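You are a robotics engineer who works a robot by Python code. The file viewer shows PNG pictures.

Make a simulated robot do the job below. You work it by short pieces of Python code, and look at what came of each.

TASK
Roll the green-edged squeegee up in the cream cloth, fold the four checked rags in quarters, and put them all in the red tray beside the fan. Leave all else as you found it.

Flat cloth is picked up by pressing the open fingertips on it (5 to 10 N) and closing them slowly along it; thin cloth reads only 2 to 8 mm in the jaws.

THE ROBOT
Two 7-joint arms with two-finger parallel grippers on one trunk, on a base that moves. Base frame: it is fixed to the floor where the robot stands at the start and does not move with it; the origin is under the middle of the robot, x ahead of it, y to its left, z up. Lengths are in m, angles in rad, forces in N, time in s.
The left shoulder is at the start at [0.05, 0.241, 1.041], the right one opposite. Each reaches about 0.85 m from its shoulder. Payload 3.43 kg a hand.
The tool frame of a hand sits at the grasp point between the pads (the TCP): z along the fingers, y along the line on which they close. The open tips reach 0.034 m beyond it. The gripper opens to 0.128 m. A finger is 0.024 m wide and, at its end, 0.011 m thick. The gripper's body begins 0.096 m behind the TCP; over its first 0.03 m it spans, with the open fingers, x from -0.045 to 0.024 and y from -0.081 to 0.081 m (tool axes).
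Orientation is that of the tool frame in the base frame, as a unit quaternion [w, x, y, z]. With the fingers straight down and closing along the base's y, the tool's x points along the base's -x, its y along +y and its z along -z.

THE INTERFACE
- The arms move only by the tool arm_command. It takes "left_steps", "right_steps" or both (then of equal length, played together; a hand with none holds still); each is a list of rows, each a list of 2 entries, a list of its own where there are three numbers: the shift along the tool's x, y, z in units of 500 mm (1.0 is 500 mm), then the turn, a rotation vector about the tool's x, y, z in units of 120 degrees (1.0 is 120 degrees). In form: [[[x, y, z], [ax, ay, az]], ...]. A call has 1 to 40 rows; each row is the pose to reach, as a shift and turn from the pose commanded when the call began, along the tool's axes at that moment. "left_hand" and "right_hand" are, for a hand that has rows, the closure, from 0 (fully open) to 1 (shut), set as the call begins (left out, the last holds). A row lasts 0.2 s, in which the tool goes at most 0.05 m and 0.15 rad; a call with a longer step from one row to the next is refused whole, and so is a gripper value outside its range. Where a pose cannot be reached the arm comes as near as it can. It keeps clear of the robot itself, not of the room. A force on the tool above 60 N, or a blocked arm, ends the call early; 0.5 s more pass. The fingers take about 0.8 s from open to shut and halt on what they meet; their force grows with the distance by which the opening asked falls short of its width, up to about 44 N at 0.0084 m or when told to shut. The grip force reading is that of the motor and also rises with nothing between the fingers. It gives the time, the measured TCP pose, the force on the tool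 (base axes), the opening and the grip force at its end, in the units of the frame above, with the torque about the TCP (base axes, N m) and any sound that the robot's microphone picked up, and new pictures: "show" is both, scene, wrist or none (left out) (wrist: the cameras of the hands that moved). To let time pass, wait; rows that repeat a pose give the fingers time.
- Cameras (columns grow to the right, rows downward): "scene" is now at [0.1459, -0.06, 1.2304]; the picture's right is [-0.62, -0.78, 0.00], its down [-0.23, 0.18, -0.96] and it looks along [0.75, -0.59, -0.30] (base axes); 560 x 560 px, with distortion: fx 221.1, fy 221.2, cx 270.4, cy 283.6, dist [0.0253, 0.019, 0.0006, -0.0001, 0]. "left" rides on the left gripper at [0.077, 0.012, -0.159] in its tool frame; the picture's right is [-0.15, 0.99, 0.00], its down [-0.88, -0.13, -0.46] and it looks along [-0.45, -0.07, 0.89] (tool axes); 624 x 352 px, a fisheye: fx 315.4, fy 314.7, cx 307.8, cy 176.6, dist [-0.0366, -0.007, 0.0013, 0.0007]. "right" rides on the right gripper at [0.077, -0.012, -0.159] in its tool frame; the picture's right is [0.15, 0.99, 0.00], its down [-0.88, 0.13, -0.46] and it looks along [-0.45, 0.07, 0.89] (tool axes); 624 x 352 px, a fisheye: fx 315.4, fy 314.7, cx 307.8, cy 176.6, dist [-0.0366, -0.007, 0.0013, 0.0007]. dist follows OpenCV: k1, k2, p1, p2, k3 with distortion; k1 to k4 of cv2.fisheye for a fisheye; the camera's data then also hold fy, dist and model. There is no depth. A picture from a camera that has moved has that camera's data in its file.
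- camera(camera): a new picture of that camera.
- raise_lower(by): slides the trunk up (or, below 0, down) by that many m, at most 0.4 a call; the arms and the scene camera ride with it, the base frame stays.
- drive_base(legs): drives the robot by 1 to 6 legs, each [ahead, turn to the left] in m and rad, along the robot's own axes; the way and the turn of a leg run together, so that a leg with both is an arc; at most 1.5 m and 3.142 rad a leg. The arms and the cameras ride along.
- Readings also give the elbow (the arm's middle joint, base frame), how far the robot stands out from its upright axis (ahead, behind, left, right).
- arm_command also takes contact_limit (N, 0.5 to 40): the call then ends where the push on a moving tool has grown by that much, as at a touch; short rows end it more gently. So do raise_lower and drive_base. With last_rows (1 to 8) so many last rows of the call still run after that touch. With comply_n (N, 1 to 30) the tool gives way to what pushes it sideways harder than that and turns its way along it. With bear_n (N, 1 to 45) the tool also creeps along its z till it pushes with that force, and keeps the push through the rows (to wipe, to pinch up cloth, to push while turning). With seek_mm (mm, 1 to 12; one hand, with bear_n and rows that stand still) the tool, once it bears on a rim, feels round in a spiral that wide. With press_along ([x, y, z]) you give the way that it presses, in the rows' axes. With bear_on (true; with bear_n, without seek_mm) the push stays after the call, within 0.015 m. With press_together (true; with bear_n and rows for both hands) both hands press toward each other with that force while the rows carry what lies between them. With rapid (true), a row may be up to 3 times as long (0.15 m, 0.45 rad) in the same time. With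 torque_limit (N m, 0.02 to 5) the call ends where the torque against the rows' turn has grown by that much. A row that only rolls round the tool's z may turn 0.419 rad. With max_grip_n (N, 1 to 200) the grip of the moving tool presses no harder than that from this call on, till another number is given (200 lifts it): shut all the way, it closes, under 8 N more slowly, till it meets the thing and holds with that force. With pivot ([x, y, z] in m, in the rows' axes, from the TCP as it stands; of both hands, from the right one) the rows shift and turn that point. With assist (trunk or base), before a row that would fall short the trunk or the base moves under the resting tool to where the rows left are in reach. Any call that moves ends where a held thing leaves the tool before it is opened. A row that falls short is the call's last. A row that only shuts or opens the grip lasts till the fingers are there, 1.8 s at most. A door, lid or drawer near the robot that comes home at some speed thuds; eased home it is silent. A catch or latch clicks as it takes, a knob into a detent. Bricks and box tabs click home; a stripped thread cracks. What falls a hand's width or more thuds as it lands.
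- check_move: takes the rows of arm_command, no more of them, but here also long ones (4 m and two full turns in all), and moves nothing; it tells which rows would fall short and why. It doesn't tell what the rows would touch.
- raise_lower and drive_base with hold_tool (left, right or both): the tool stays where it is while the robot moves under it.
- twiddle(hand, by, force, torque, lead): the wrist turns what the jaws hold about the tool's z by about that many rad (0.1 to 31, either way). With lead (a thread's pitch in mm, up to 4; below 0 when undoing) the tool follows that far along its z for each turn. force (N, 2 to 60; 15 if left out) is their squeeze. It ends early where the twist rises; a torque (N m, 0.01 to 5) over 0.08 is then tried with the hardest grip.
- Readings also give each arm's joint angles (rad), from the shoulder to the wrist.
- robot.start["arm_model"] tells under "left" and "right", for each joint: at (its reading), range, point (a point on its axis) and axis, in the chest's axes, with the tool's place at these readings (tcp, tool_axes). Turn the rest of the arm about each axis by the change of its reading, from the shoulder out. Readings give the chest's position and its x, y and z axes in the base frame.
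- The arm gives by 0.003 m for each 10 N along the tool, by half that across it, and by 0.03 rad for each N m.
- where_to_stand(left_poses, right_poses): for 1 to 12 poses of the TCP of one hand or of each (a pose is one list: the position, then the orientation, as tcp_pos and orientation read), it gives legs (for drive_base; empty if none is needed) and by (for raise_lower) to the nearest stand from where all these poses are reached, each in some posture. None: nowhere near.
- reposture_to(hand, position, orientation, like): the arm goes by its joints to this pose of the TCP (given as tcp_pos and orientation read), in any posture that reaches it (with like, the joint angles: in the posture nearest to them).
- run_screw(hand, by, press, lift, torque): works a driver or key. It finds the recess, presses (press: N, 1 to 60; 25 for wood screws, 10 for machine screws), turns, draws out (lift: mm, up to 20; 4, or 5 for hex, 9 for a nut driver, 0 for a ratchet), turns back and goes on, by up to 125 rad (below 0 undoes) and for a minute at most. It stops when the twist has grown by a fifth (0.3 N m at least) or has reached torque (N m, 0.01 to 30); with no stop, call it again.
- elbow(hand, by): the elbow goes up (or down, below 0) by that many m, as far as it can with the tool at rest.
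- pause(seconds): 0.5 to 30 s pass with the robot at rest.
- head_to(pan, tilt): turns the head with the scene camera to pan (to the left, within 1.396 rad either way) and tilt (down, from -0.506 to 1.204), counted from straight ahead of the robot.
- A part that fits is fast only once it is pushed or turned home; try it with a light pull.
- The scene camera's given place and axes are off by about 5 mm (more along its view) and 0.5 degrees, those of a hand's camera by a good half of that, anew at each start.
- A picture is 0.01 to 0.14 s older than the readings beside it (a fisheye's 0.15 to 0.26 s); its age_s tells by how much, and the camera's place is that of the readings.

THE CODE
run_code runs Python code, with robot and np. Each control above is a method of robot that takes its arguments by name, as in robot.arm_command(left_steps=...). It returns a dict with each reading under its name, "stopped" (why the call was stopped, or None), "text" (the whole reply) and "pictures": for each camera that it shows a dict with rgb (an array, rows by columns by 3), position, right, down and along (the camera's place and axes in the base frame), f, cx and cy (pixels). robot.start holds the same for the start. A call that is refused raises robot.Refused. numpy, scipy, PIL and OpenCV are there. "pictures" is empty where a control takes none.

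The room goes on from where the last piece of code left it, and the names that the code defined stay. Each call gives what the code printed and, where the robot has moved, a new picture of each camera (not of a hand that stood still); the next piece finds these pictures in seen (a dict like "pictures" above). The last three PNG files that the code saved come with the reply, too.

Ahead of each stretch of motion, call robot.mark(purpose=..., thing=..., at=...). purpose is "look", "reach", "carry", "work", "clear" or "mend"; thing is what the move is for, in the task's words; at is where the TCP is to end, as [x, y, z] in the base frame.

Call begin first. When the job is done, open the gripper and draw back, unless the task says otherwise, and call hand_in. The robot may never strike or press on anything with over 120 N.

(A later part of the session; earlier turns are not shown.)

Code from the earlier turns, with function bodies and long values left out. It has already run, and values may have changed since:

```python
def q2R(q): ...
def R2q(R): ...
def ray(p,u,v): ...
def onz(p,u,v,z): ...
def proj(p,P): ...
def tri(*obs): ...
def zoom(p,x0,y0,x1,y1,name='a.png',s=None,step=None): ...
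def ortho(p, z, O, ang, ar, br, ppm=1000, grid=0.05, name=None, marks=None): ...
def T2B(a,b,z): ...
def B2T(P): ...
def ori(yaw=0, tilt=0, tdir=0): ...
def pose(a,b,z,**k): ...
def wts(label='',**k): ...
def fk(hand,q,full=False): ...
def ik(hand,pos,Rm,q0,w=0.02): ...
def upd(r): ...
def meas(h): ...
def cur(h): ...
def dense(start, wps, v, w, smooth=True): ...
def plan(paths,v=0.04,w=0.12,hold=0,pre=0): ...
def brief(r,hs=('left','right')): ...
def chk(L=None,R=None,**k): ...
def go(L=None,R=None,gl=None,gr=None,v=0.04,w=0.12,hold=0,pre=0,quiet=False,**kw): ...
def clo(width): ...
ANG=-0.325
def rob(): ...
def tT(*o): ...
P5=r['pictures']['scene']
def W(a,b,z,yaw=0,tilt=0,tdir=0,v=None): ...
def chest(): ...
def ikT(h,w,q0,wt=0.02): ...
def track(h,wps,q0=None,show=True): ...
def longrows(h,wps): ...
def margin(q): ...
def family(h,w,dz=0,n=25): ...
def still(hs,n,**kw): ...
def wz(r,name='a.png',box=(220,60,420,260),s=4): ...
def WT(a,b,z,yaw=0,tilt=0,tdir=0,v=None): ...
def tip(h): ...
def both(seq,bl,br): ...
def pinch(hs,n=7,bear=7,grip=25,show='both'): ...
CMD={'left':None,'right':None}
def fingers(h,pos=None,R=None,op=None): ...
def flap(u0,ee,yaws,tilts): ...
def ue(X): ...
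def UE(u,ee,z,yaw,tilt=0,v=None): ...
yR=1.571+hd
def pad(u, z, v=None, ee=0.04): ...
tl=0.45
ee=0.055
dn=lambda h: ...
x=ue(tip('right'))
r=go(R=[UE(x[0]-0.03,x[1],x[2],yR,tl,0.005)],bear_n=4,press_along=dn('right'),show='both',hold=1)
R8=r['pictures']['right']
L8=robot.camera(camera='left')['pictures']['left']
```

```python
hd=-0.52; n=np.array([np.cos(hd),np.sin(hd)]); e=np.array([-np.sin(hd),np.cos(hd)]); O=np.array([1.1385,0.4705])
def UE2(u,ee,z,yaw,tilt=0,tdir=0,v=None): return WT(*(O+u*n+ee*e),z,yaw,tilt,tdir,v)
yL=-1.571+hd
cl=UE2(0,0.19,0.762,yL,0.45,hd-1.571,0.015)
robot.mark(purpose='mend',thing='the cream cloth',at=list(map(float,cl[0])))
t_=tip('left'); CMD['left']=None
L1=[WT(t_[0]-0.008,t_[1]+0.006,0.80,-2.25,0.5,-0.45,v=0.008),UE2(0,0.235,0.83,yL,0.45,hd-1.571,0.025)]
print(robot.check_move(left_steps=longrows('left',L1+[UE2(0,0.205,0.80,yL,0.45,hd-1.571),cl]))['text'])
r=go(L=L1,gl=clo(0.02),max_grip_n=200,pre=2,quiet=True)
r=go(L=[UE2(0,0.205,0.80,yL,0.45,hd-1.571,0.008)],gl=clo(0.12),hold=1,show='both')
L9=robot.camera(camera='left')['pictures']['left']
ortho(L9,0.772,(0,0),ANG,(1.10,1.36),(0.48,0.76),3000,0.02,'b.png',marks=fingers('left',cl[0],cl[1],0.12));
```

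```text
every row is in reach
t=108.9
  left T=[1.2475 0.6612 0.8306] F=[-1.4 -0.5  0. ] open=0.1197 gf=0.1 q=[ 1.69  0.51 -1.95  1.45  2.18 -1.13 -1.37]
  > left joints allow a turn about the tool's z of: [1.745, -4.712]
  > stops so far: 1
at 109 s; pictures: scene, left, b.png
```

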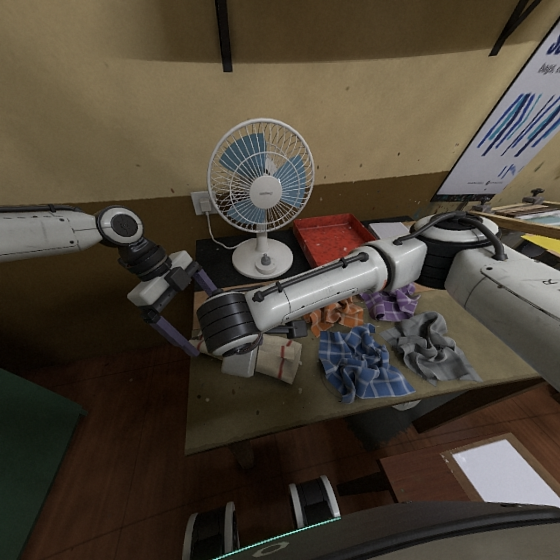

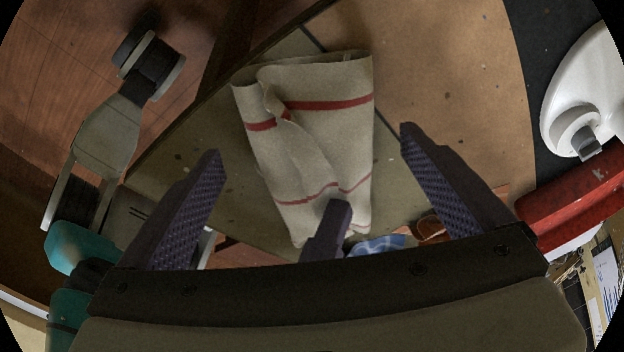

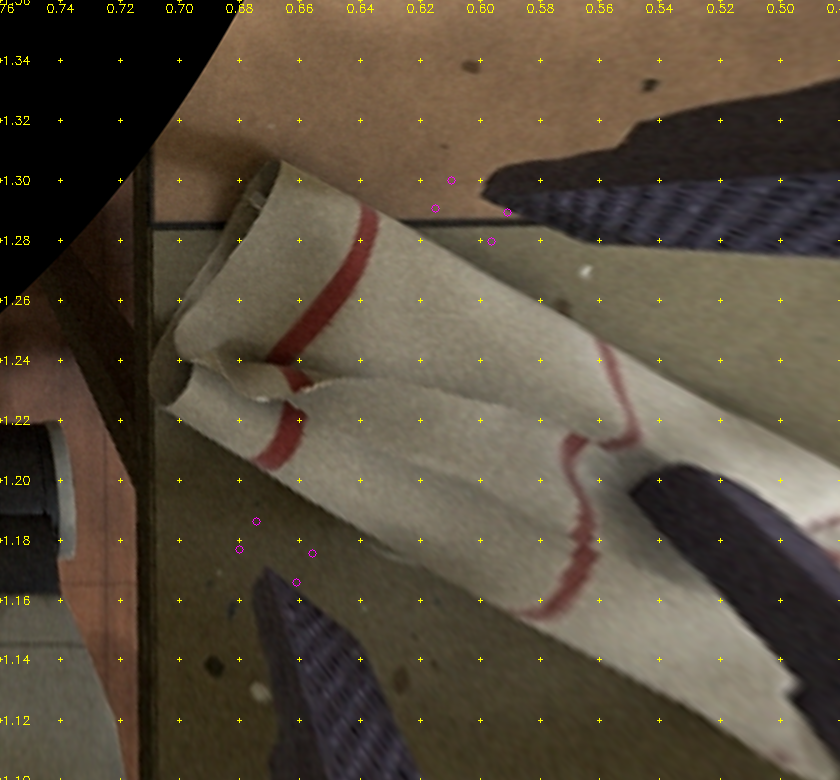

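```python
cl=UE2(0.002,0.19,0.762,yL,0.45,hd-1.571,0.015)
r=go(L=[cl],quiet=True)
r=go(L=[cl],gl=1.0,max_grip_n=12,hold=1)
CMD['right']=None
x=tip('right'); Rr_=meas('right')[1]; pr0=meas('right')[0]
dB=T2B(-n[0],-n[1],0)
r=go(R=[(pr0+0.03*dB,Rr_,0.005)],bear_n=5,press_along=dn('right'),show='both',hold=1)
print(tip('right'))
L9=robot.camera(camera='left')['pictures']['left']
zoom(L9,200,60,440,270,'a.png',s=5)
wz(r['pictures'],'b.png',box=(220,0,520,260))
```

```text
t=112.7
  left T=[1.2422 0.6471 0.7932] F=[1.3 0.7 2.4] open=0.0891 gf=10.6 q=[ 1.63  0.47 -1.98  1.44  2.15 -1.05 -1.36]
  > left joints allow a turn about the tool's z of: [1.745, -4.712]
  > stops so far: 1
t=114.6
  right T=[1.1657 0.5622 0.8096] F=[  3.8 -12.1   5.9] open=0.0000 gf=33.4 q=[ 1.4   0.18 -1.71  2.    0.97 -1.78  0.63]
  > right joints allow a turn about the tool's z of: [2.618, -3.84]
  > stops so far: 1
[1.18   0.5565 0.7793]
at 115 s; pictures: scene, right, left, a.png, b.png
```

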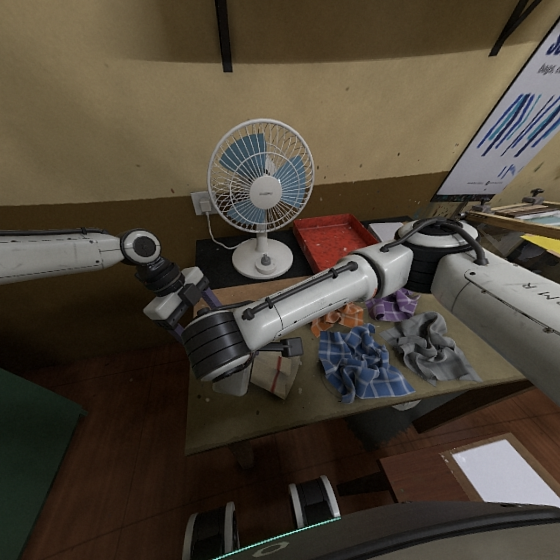

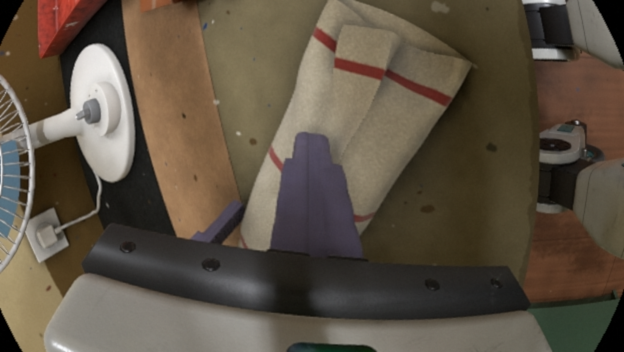

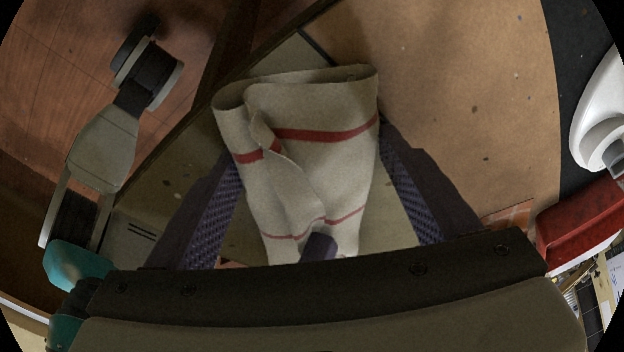

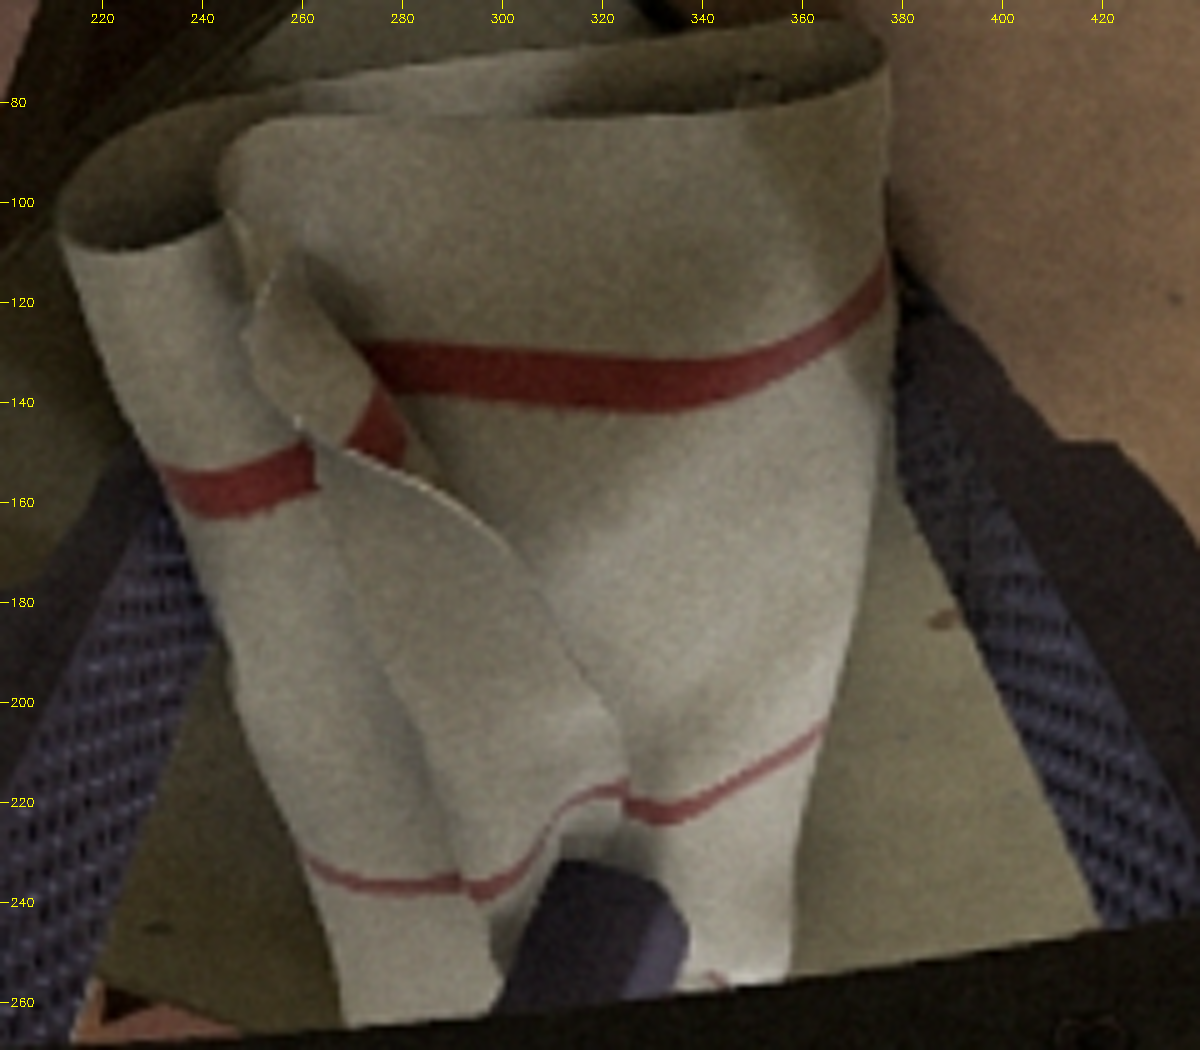

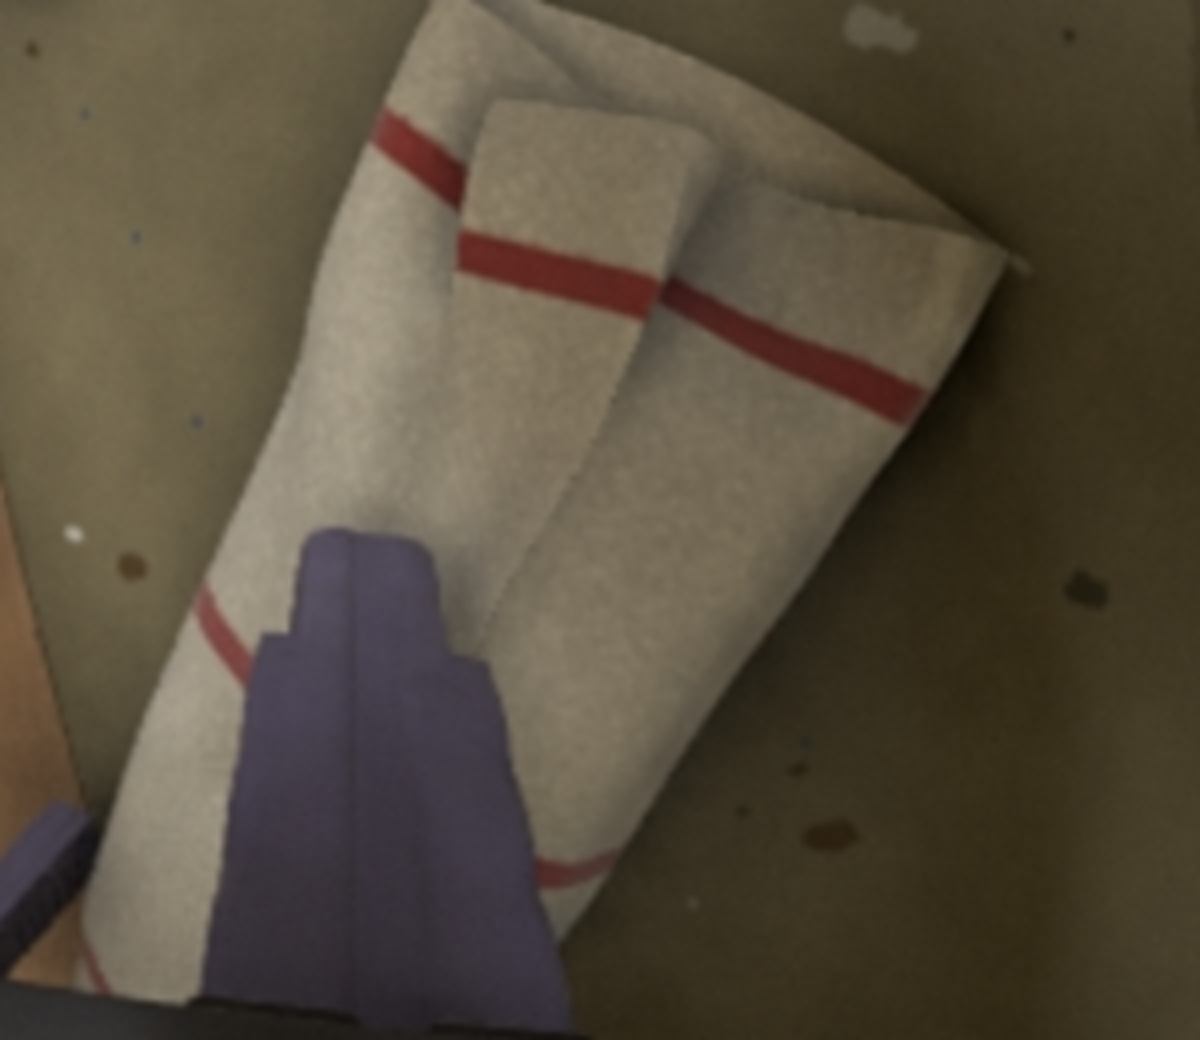

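```python
pr0,Rr_=meas('right'); CMD['right']=None
robot.mark(purpose='mend',thing='the cream cloth',at=list(map(float,T2B(1.12,0.40,0.89))))
r=go(R=[(pr0-0.003*dB+[0,0,0.012],Rr_,0.008),(pr0+[0,0,0.04],Rr_,0.02),WT(1.12,0.41,0.86,1.571-0.68)],quiet=True)
CMD['left']=None; pl0,Rl_=meas('left')
r=go(L=[(pl0+[0,0,0.05],Rl_,0.025),WT(1.235,0.665,0.84,-1.571-0.68)],gl=clo(0.115),max_grip_n=200,pre=2,hold=1,show='both')
L10=robot.camera(camera='left')['pictures']['left']; R10=robot.camera(camera='right')['pictures']['right']; S10=r['pictures']['scene']
ortho(L10,0.78,(0,0),ANG,(1.04,1.34),(0.44,0.76),3000,0.02,'a.png');
ortho(R10,0.78,(0,0),ANG,(1.04,1.34),(0.44,0.76),3000,0.02,'b.png');
ortho(S10,0.78,(0,0),ANG,(1.04,1.34),(0.44,0.76),3000,0.02,'c.png');
```

```text
t=120.1
  left T=[1.2345 0.6647 0.8736] F=[ 1.   1.3 -1.4] open=0.1151 gf=0.0 q=[ 1.98  0.34 -2.08  1.67  1.95 -1.19 -1.09]
  > left joints allow a turn about the tool's z of: [1.92, -4.363]
  > stops so far: 1
at 120 s; pictures: scene, right, left, a.png, b.png, c.png
```

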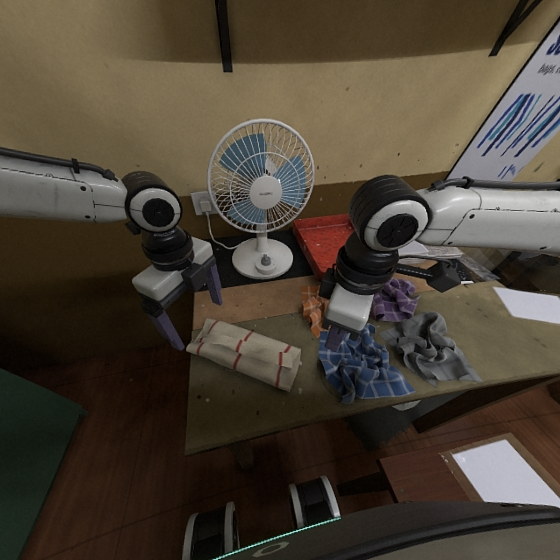

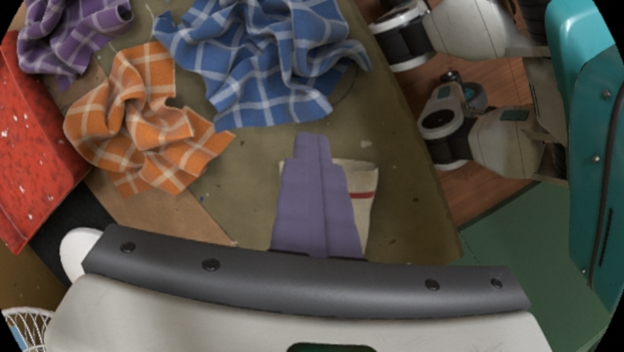

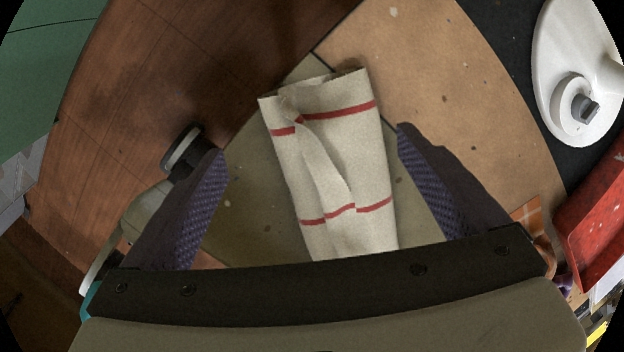

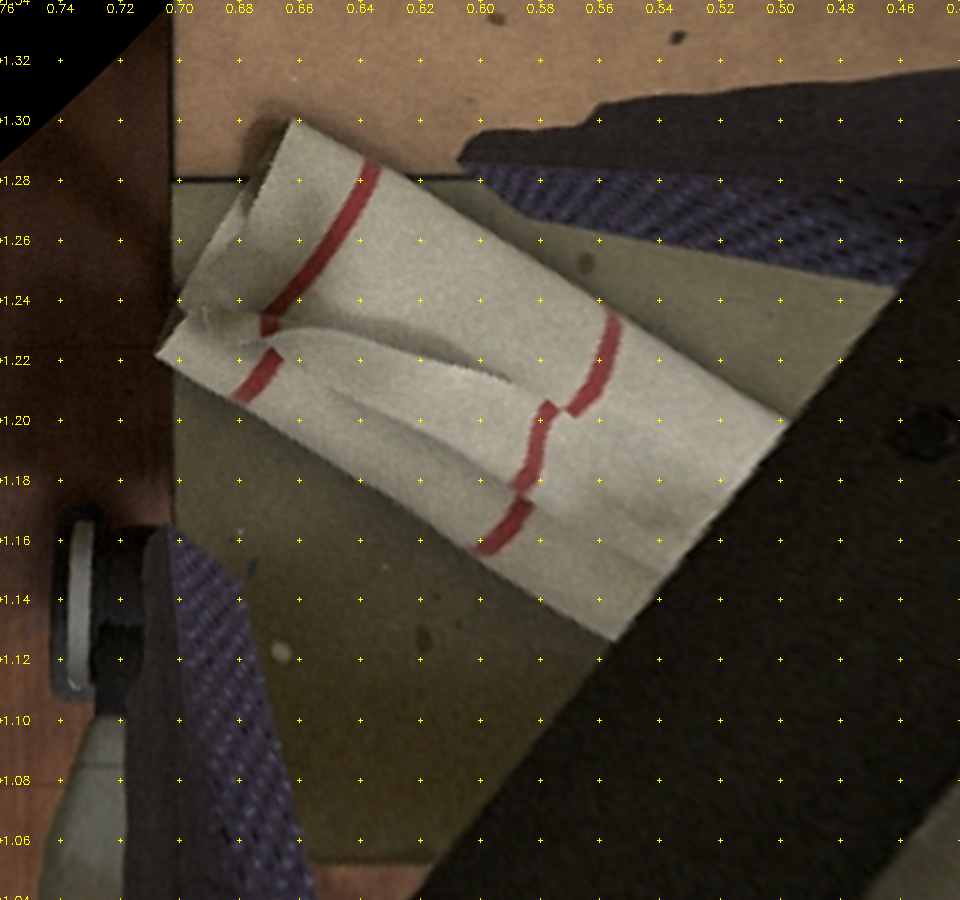

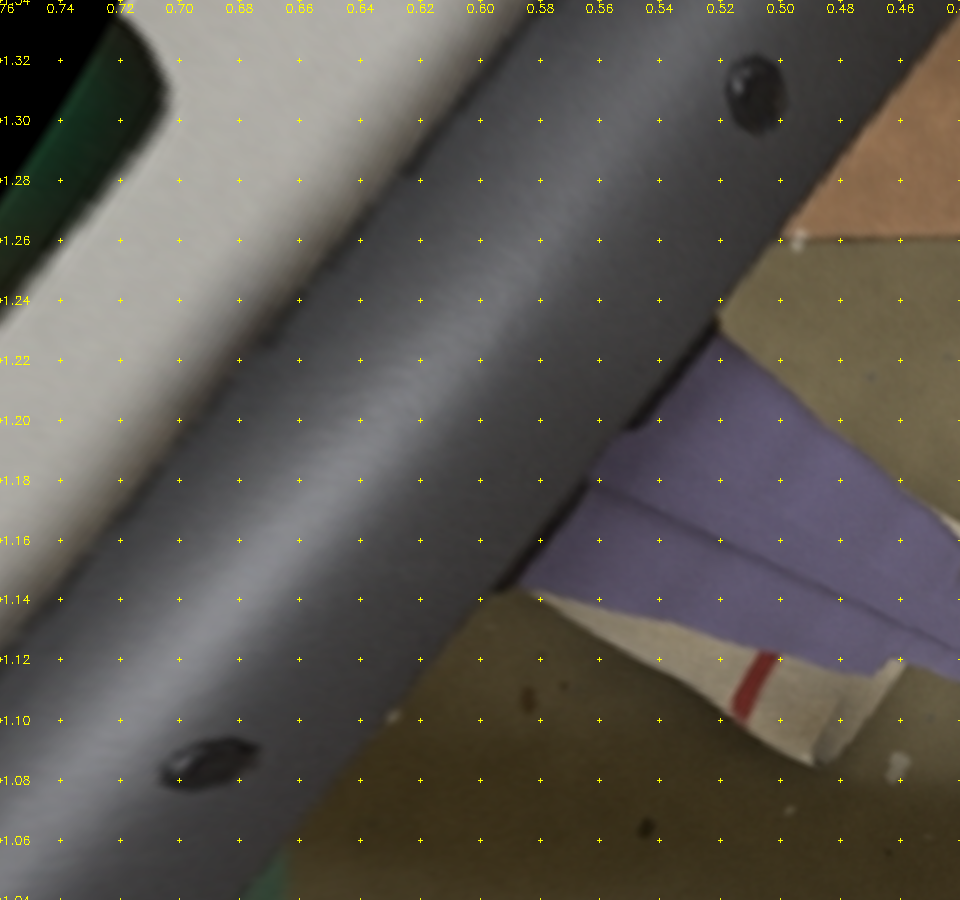

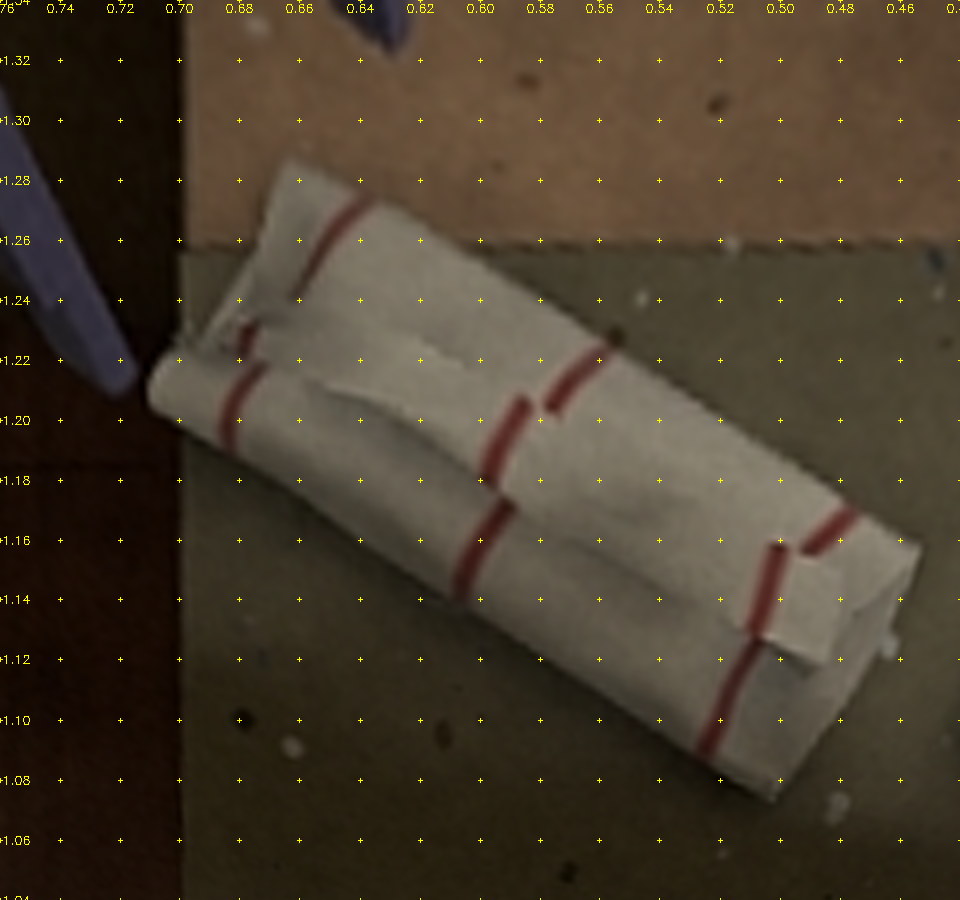

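```python
hd=-0.555; n=np.array([np.cos(hd),np.sin(hd)]); e=np.array([-np.sin(hd),np.cos(hd)]); O=np.array([1.176,0.586])
yP=-1.571+hd+0.785
robot.mark(purpose='mend',thing='the cream cloth',at=list(map(float,UE2(0,-0.12,0.782,yP)[0])))
r=go(L=[UE2(0.031,0.098,0.815,yP),UE2(0.031,0.098,0.783,yP,v=0.012)],R=[WT(1.13,0.33,0.87,1.571-0.555,0.3,hd+1.571)],gl=1.0,gr=clo(0.12),hold=1)
print(ue(tip('left')))
dz=0.7818-tip('left')[2]+0.783
r=go(L=[UE2(0.012,0.085,dz,yP,v=0.008),UE2(0.002,0.05,dz,yP,v=0.01),UE2(0.002,0.0,dz,yP,v=0.01)],show='both',hold=1)
print(ue(tip('left')))
R11=robot.camera(camera='right')['pictures']['right']
zoom(R11,200,100,440,270,'a.png',s=5)
zoom(r['pictures']['scene'],180,300,320,400,'b.png',s=9,step=10)
```

```text
t=123.0
  left T=[1.2538 0.6524 0.817 ] F=[ 0.4  1.4 -1. ] open=0.0000 gf=34.2 q=[ 1.89  0.24 -2.18  1.54  1.94 -1.08 -0.23]
  right T=[1.1255 0.3205 0.9024] F=[ 0.5  0.6 -1.2] open=0.1203 gf=0.0 q=[ 1.46  1.44 -1.36  2.33  1.67 -1.35 -0.12]
  > left joints allow a turn about the tool's z of: [2.793, -3.491]
  > right joints allow a turn about the tool's z of: [3.142, -2.793]
  > stops so far: 1
[0.0311 0.0974 0.783 ]
t=126.1
  left T=[1.1775 0.5841 0.8158] F=[ 1.4  0.8 -0.8] open=0.0000 gf=33.7 q=[ 1.93  0.09 -2.14  1.71  1.91 -1.02  0.08]
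  > left joints allow a turn about the tool's z of: [3.142, -3.142]
  > stops so far: 1
[ 0.0022 -0.0009  0.7818]
at 127 s; pictures: scene, right, left, a.png, b.png
```

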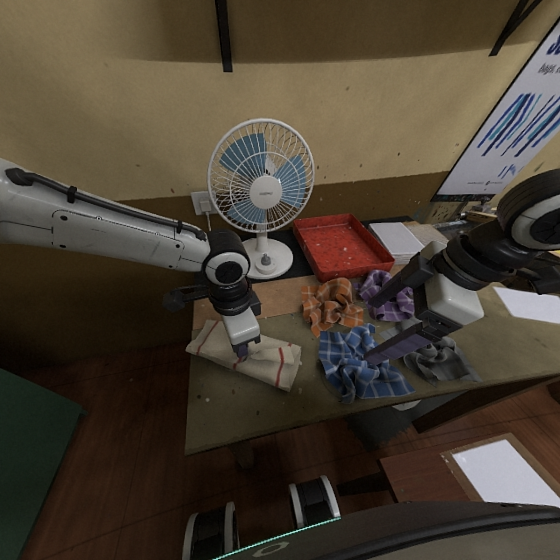

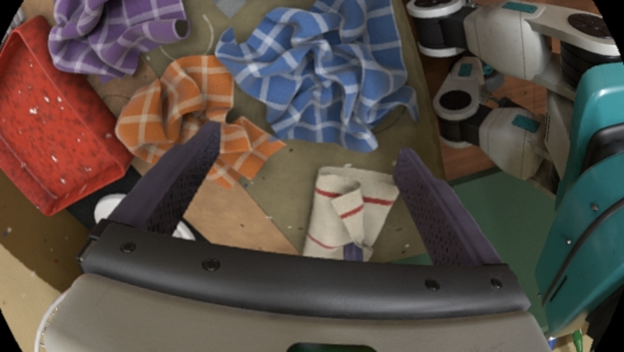

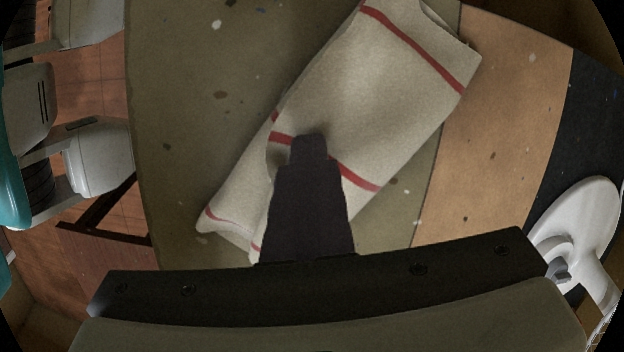

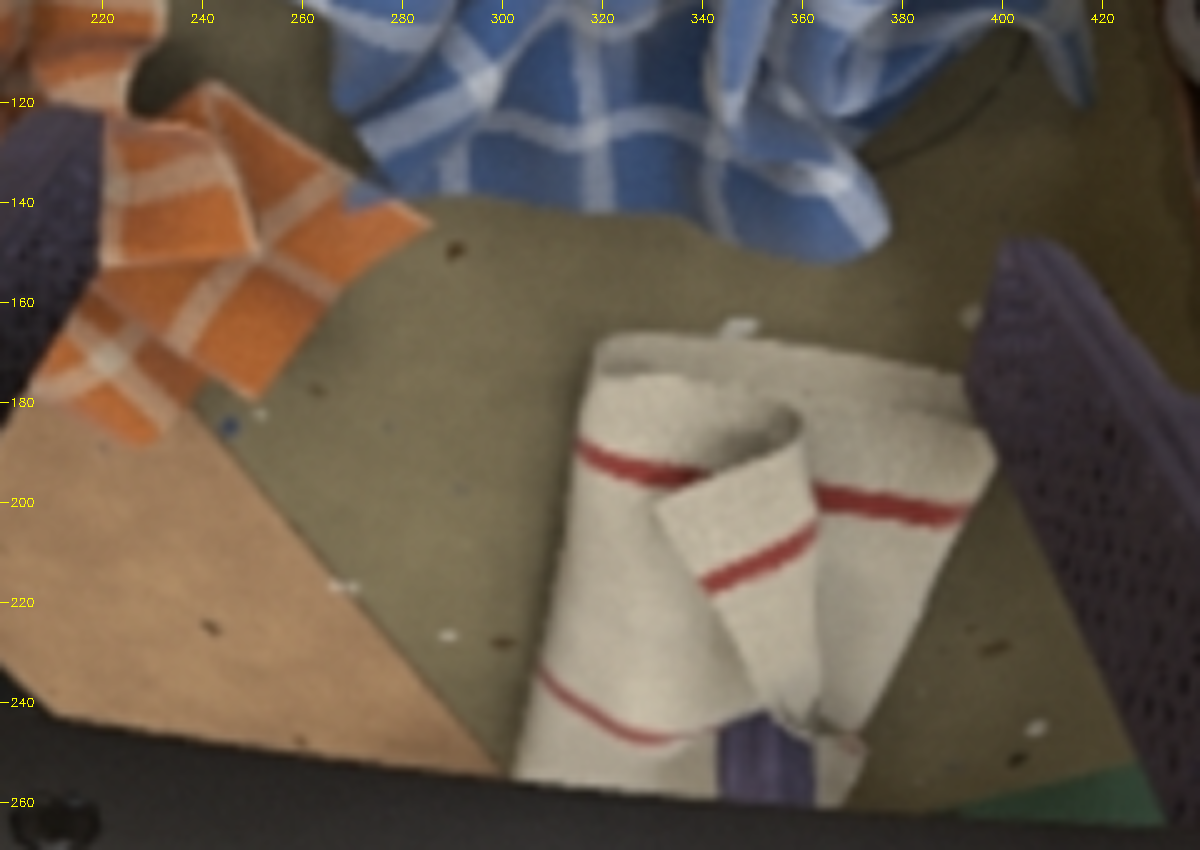

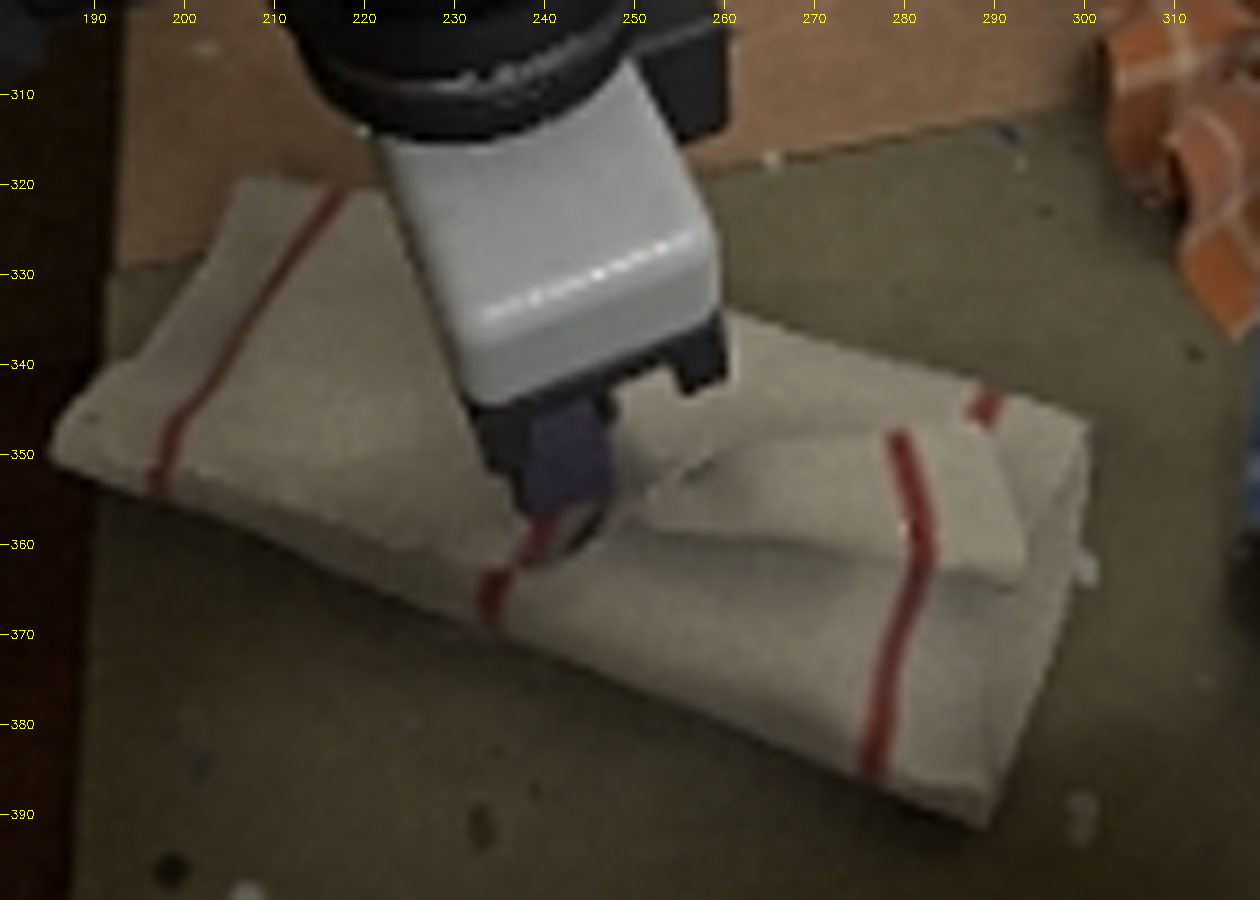

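```python
r=go(L=[UE2(0.0,-0.07,dz,yP,v=0.01),UE2(-0.006,-0.10,dz-0.002,yP,v=0.01),UE2(-0.03,-0.125,dz-0.006,yP,v=0.01)],quiet=True)
robot.mark(purpose='clear',thing='the cream cloth',at=list(map(float,T2B(1.15,0.78,0.92))))
r=go(L=[UE2(-0.035,-0.125,0.82,yP,v=0.025),WT(1.1,0.6,0.87,-1.4),WT(1.15,0.78,0.89,-1.571)],gl=clo(0.04),show='both')
R12=robot.camera(camera='right')['pictures']['right']; S12=r['pictures']['scene']
zoom(R12,260,130,440,270,'a.png',s=6)
zoom(S12,180,300,320,400,'b.png',s=9,step=10)
ortho(S12,0.775,(0,0),ANG,(1.04,1.34),(0.42,0.74),3000,0.02,'c.png');
```

```text
t=132.7
  left T=[1.1495 0.7803 0.9237] F=[0.6 1.  0.1] open=0.0400 gf=0.1 q=[ 2.22  0.8  -2.13  2.13  1.92 -1.3  -0.42]
  > left joints allow a turn about the tool's z of: [2.618, -3.491]
  > stops so far: 1
at 133 s; pictures: scene, left, a.png, b.png, c.png
```

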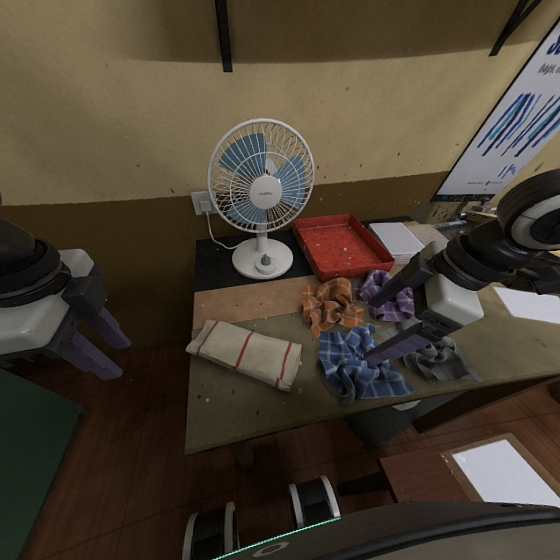

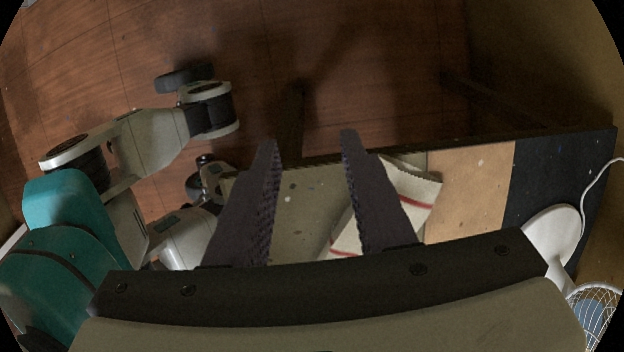

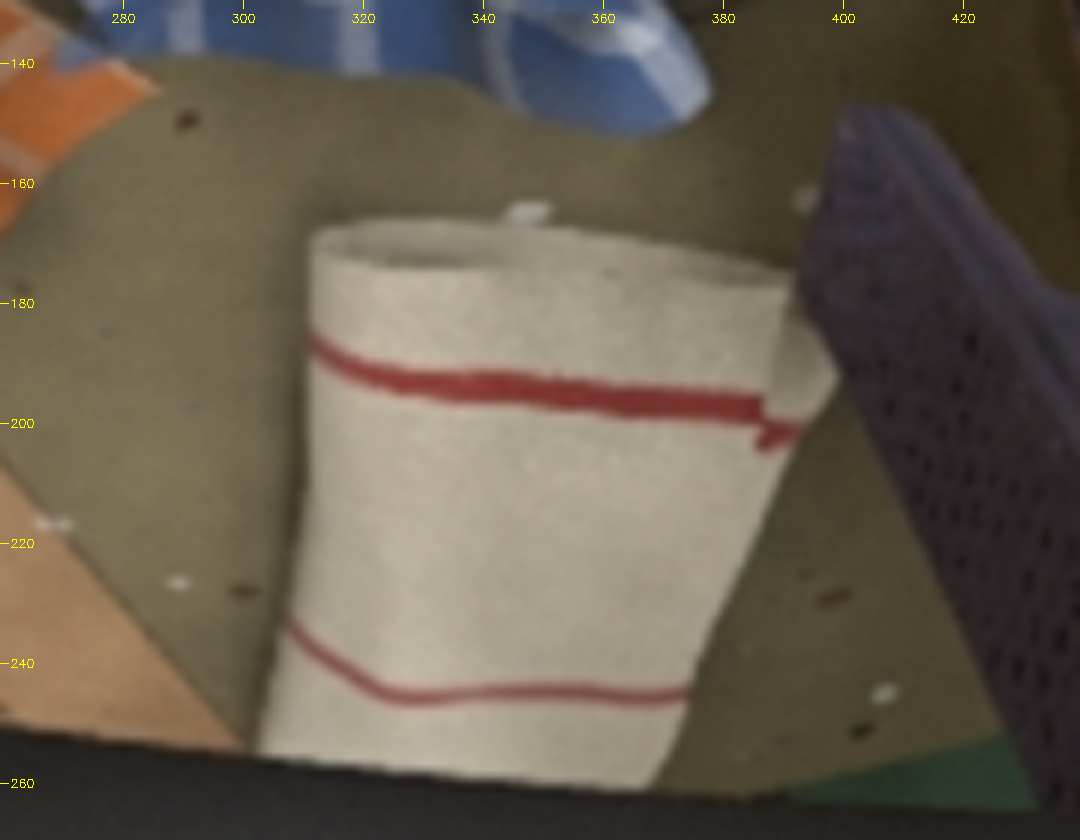

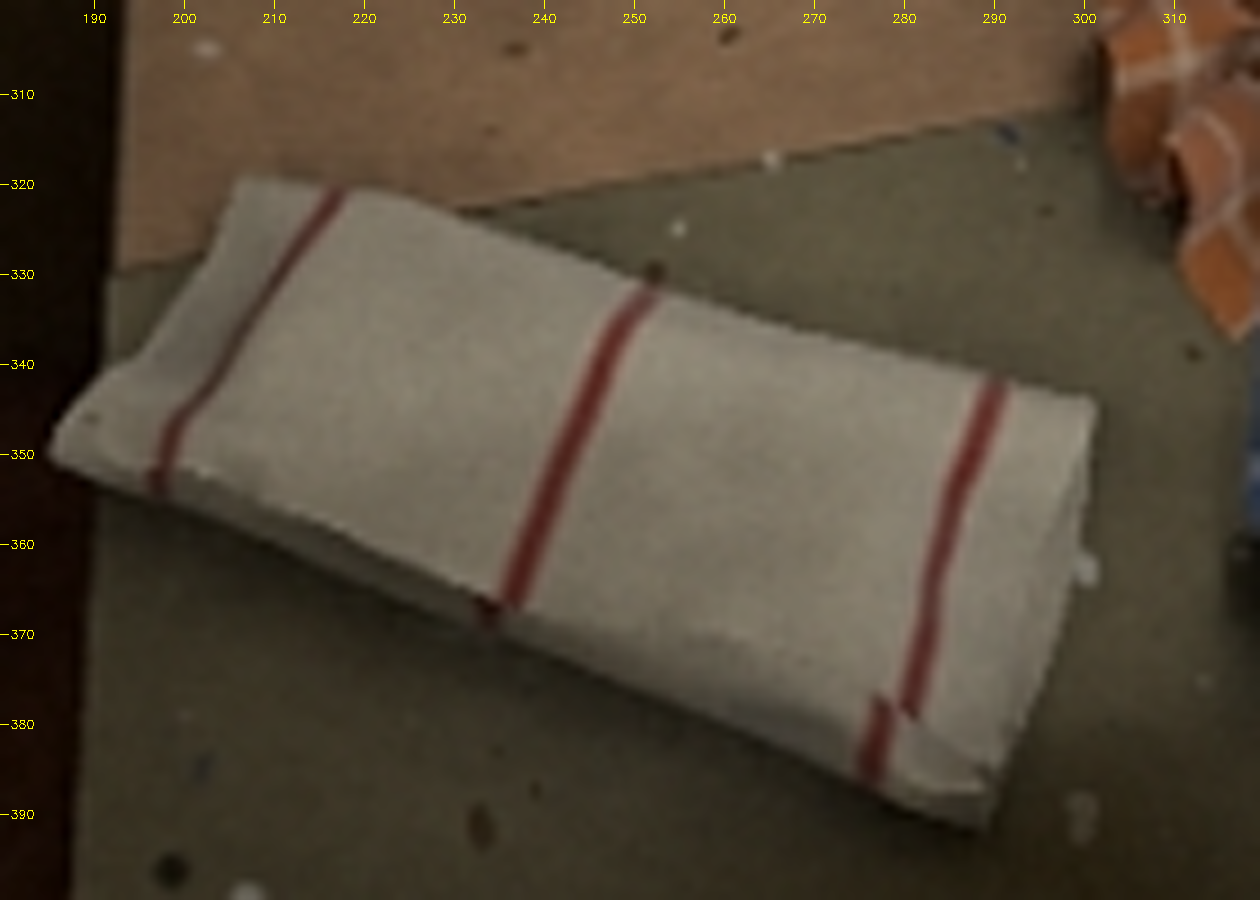

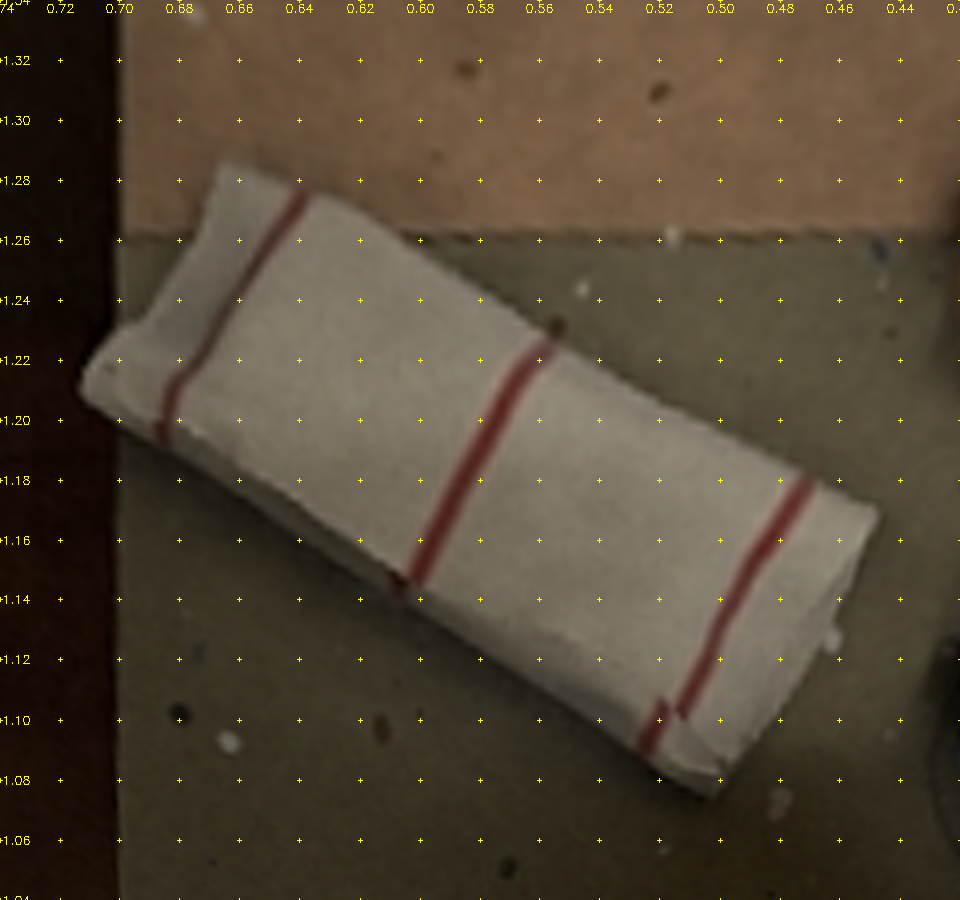

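```python
zoom(R11,0,0,160,230,'b.png',s=5)
zoom(P5,285,190,415,275,'c.png',s=10,step=10)
O=np.array([1.192,0.578])
yR=1.571+hd
robot.mark(purpose='reach',thing='the rolled-up squeegee',at=list(map(float,UE2(0,-0.012,0.7615,yR,0.5,hd+1.571)[0])))
r=go(R=[UE2(0,-0.06,0.85,yR,0.5,hd+1.571),UE2(0,-0.025,0.805,yR,0.5,hd+1.571,0.025)],gr=clo(0.122),hold=1,show='wrist')
g=UE2(0,-0.012,0.7615,yR,0.5,hd+1.571)
ortho(r['pictures']['right'],0.768,(0,0),ANG,(1.04,1.34),(0.42,0.74),3000,0.02,'a.png',marks=fingers('right',g[0],g[1],0.122));
```

```text
t=134.8
  right T=[1.1701 0.5429 0.8348] F=[-1.4 -1.2  1.4] open=0.1203 gf=0.0 q=[ 1.31  0.74 -1.52  2.22  1.12 -1.13  0.5 ]
  > right joints allow a turn about the tool's z of: [3.142, -4.189]
  > stops so far: 1
at 135 s; pictures: scene, right, b.png, c.png, a.png
```

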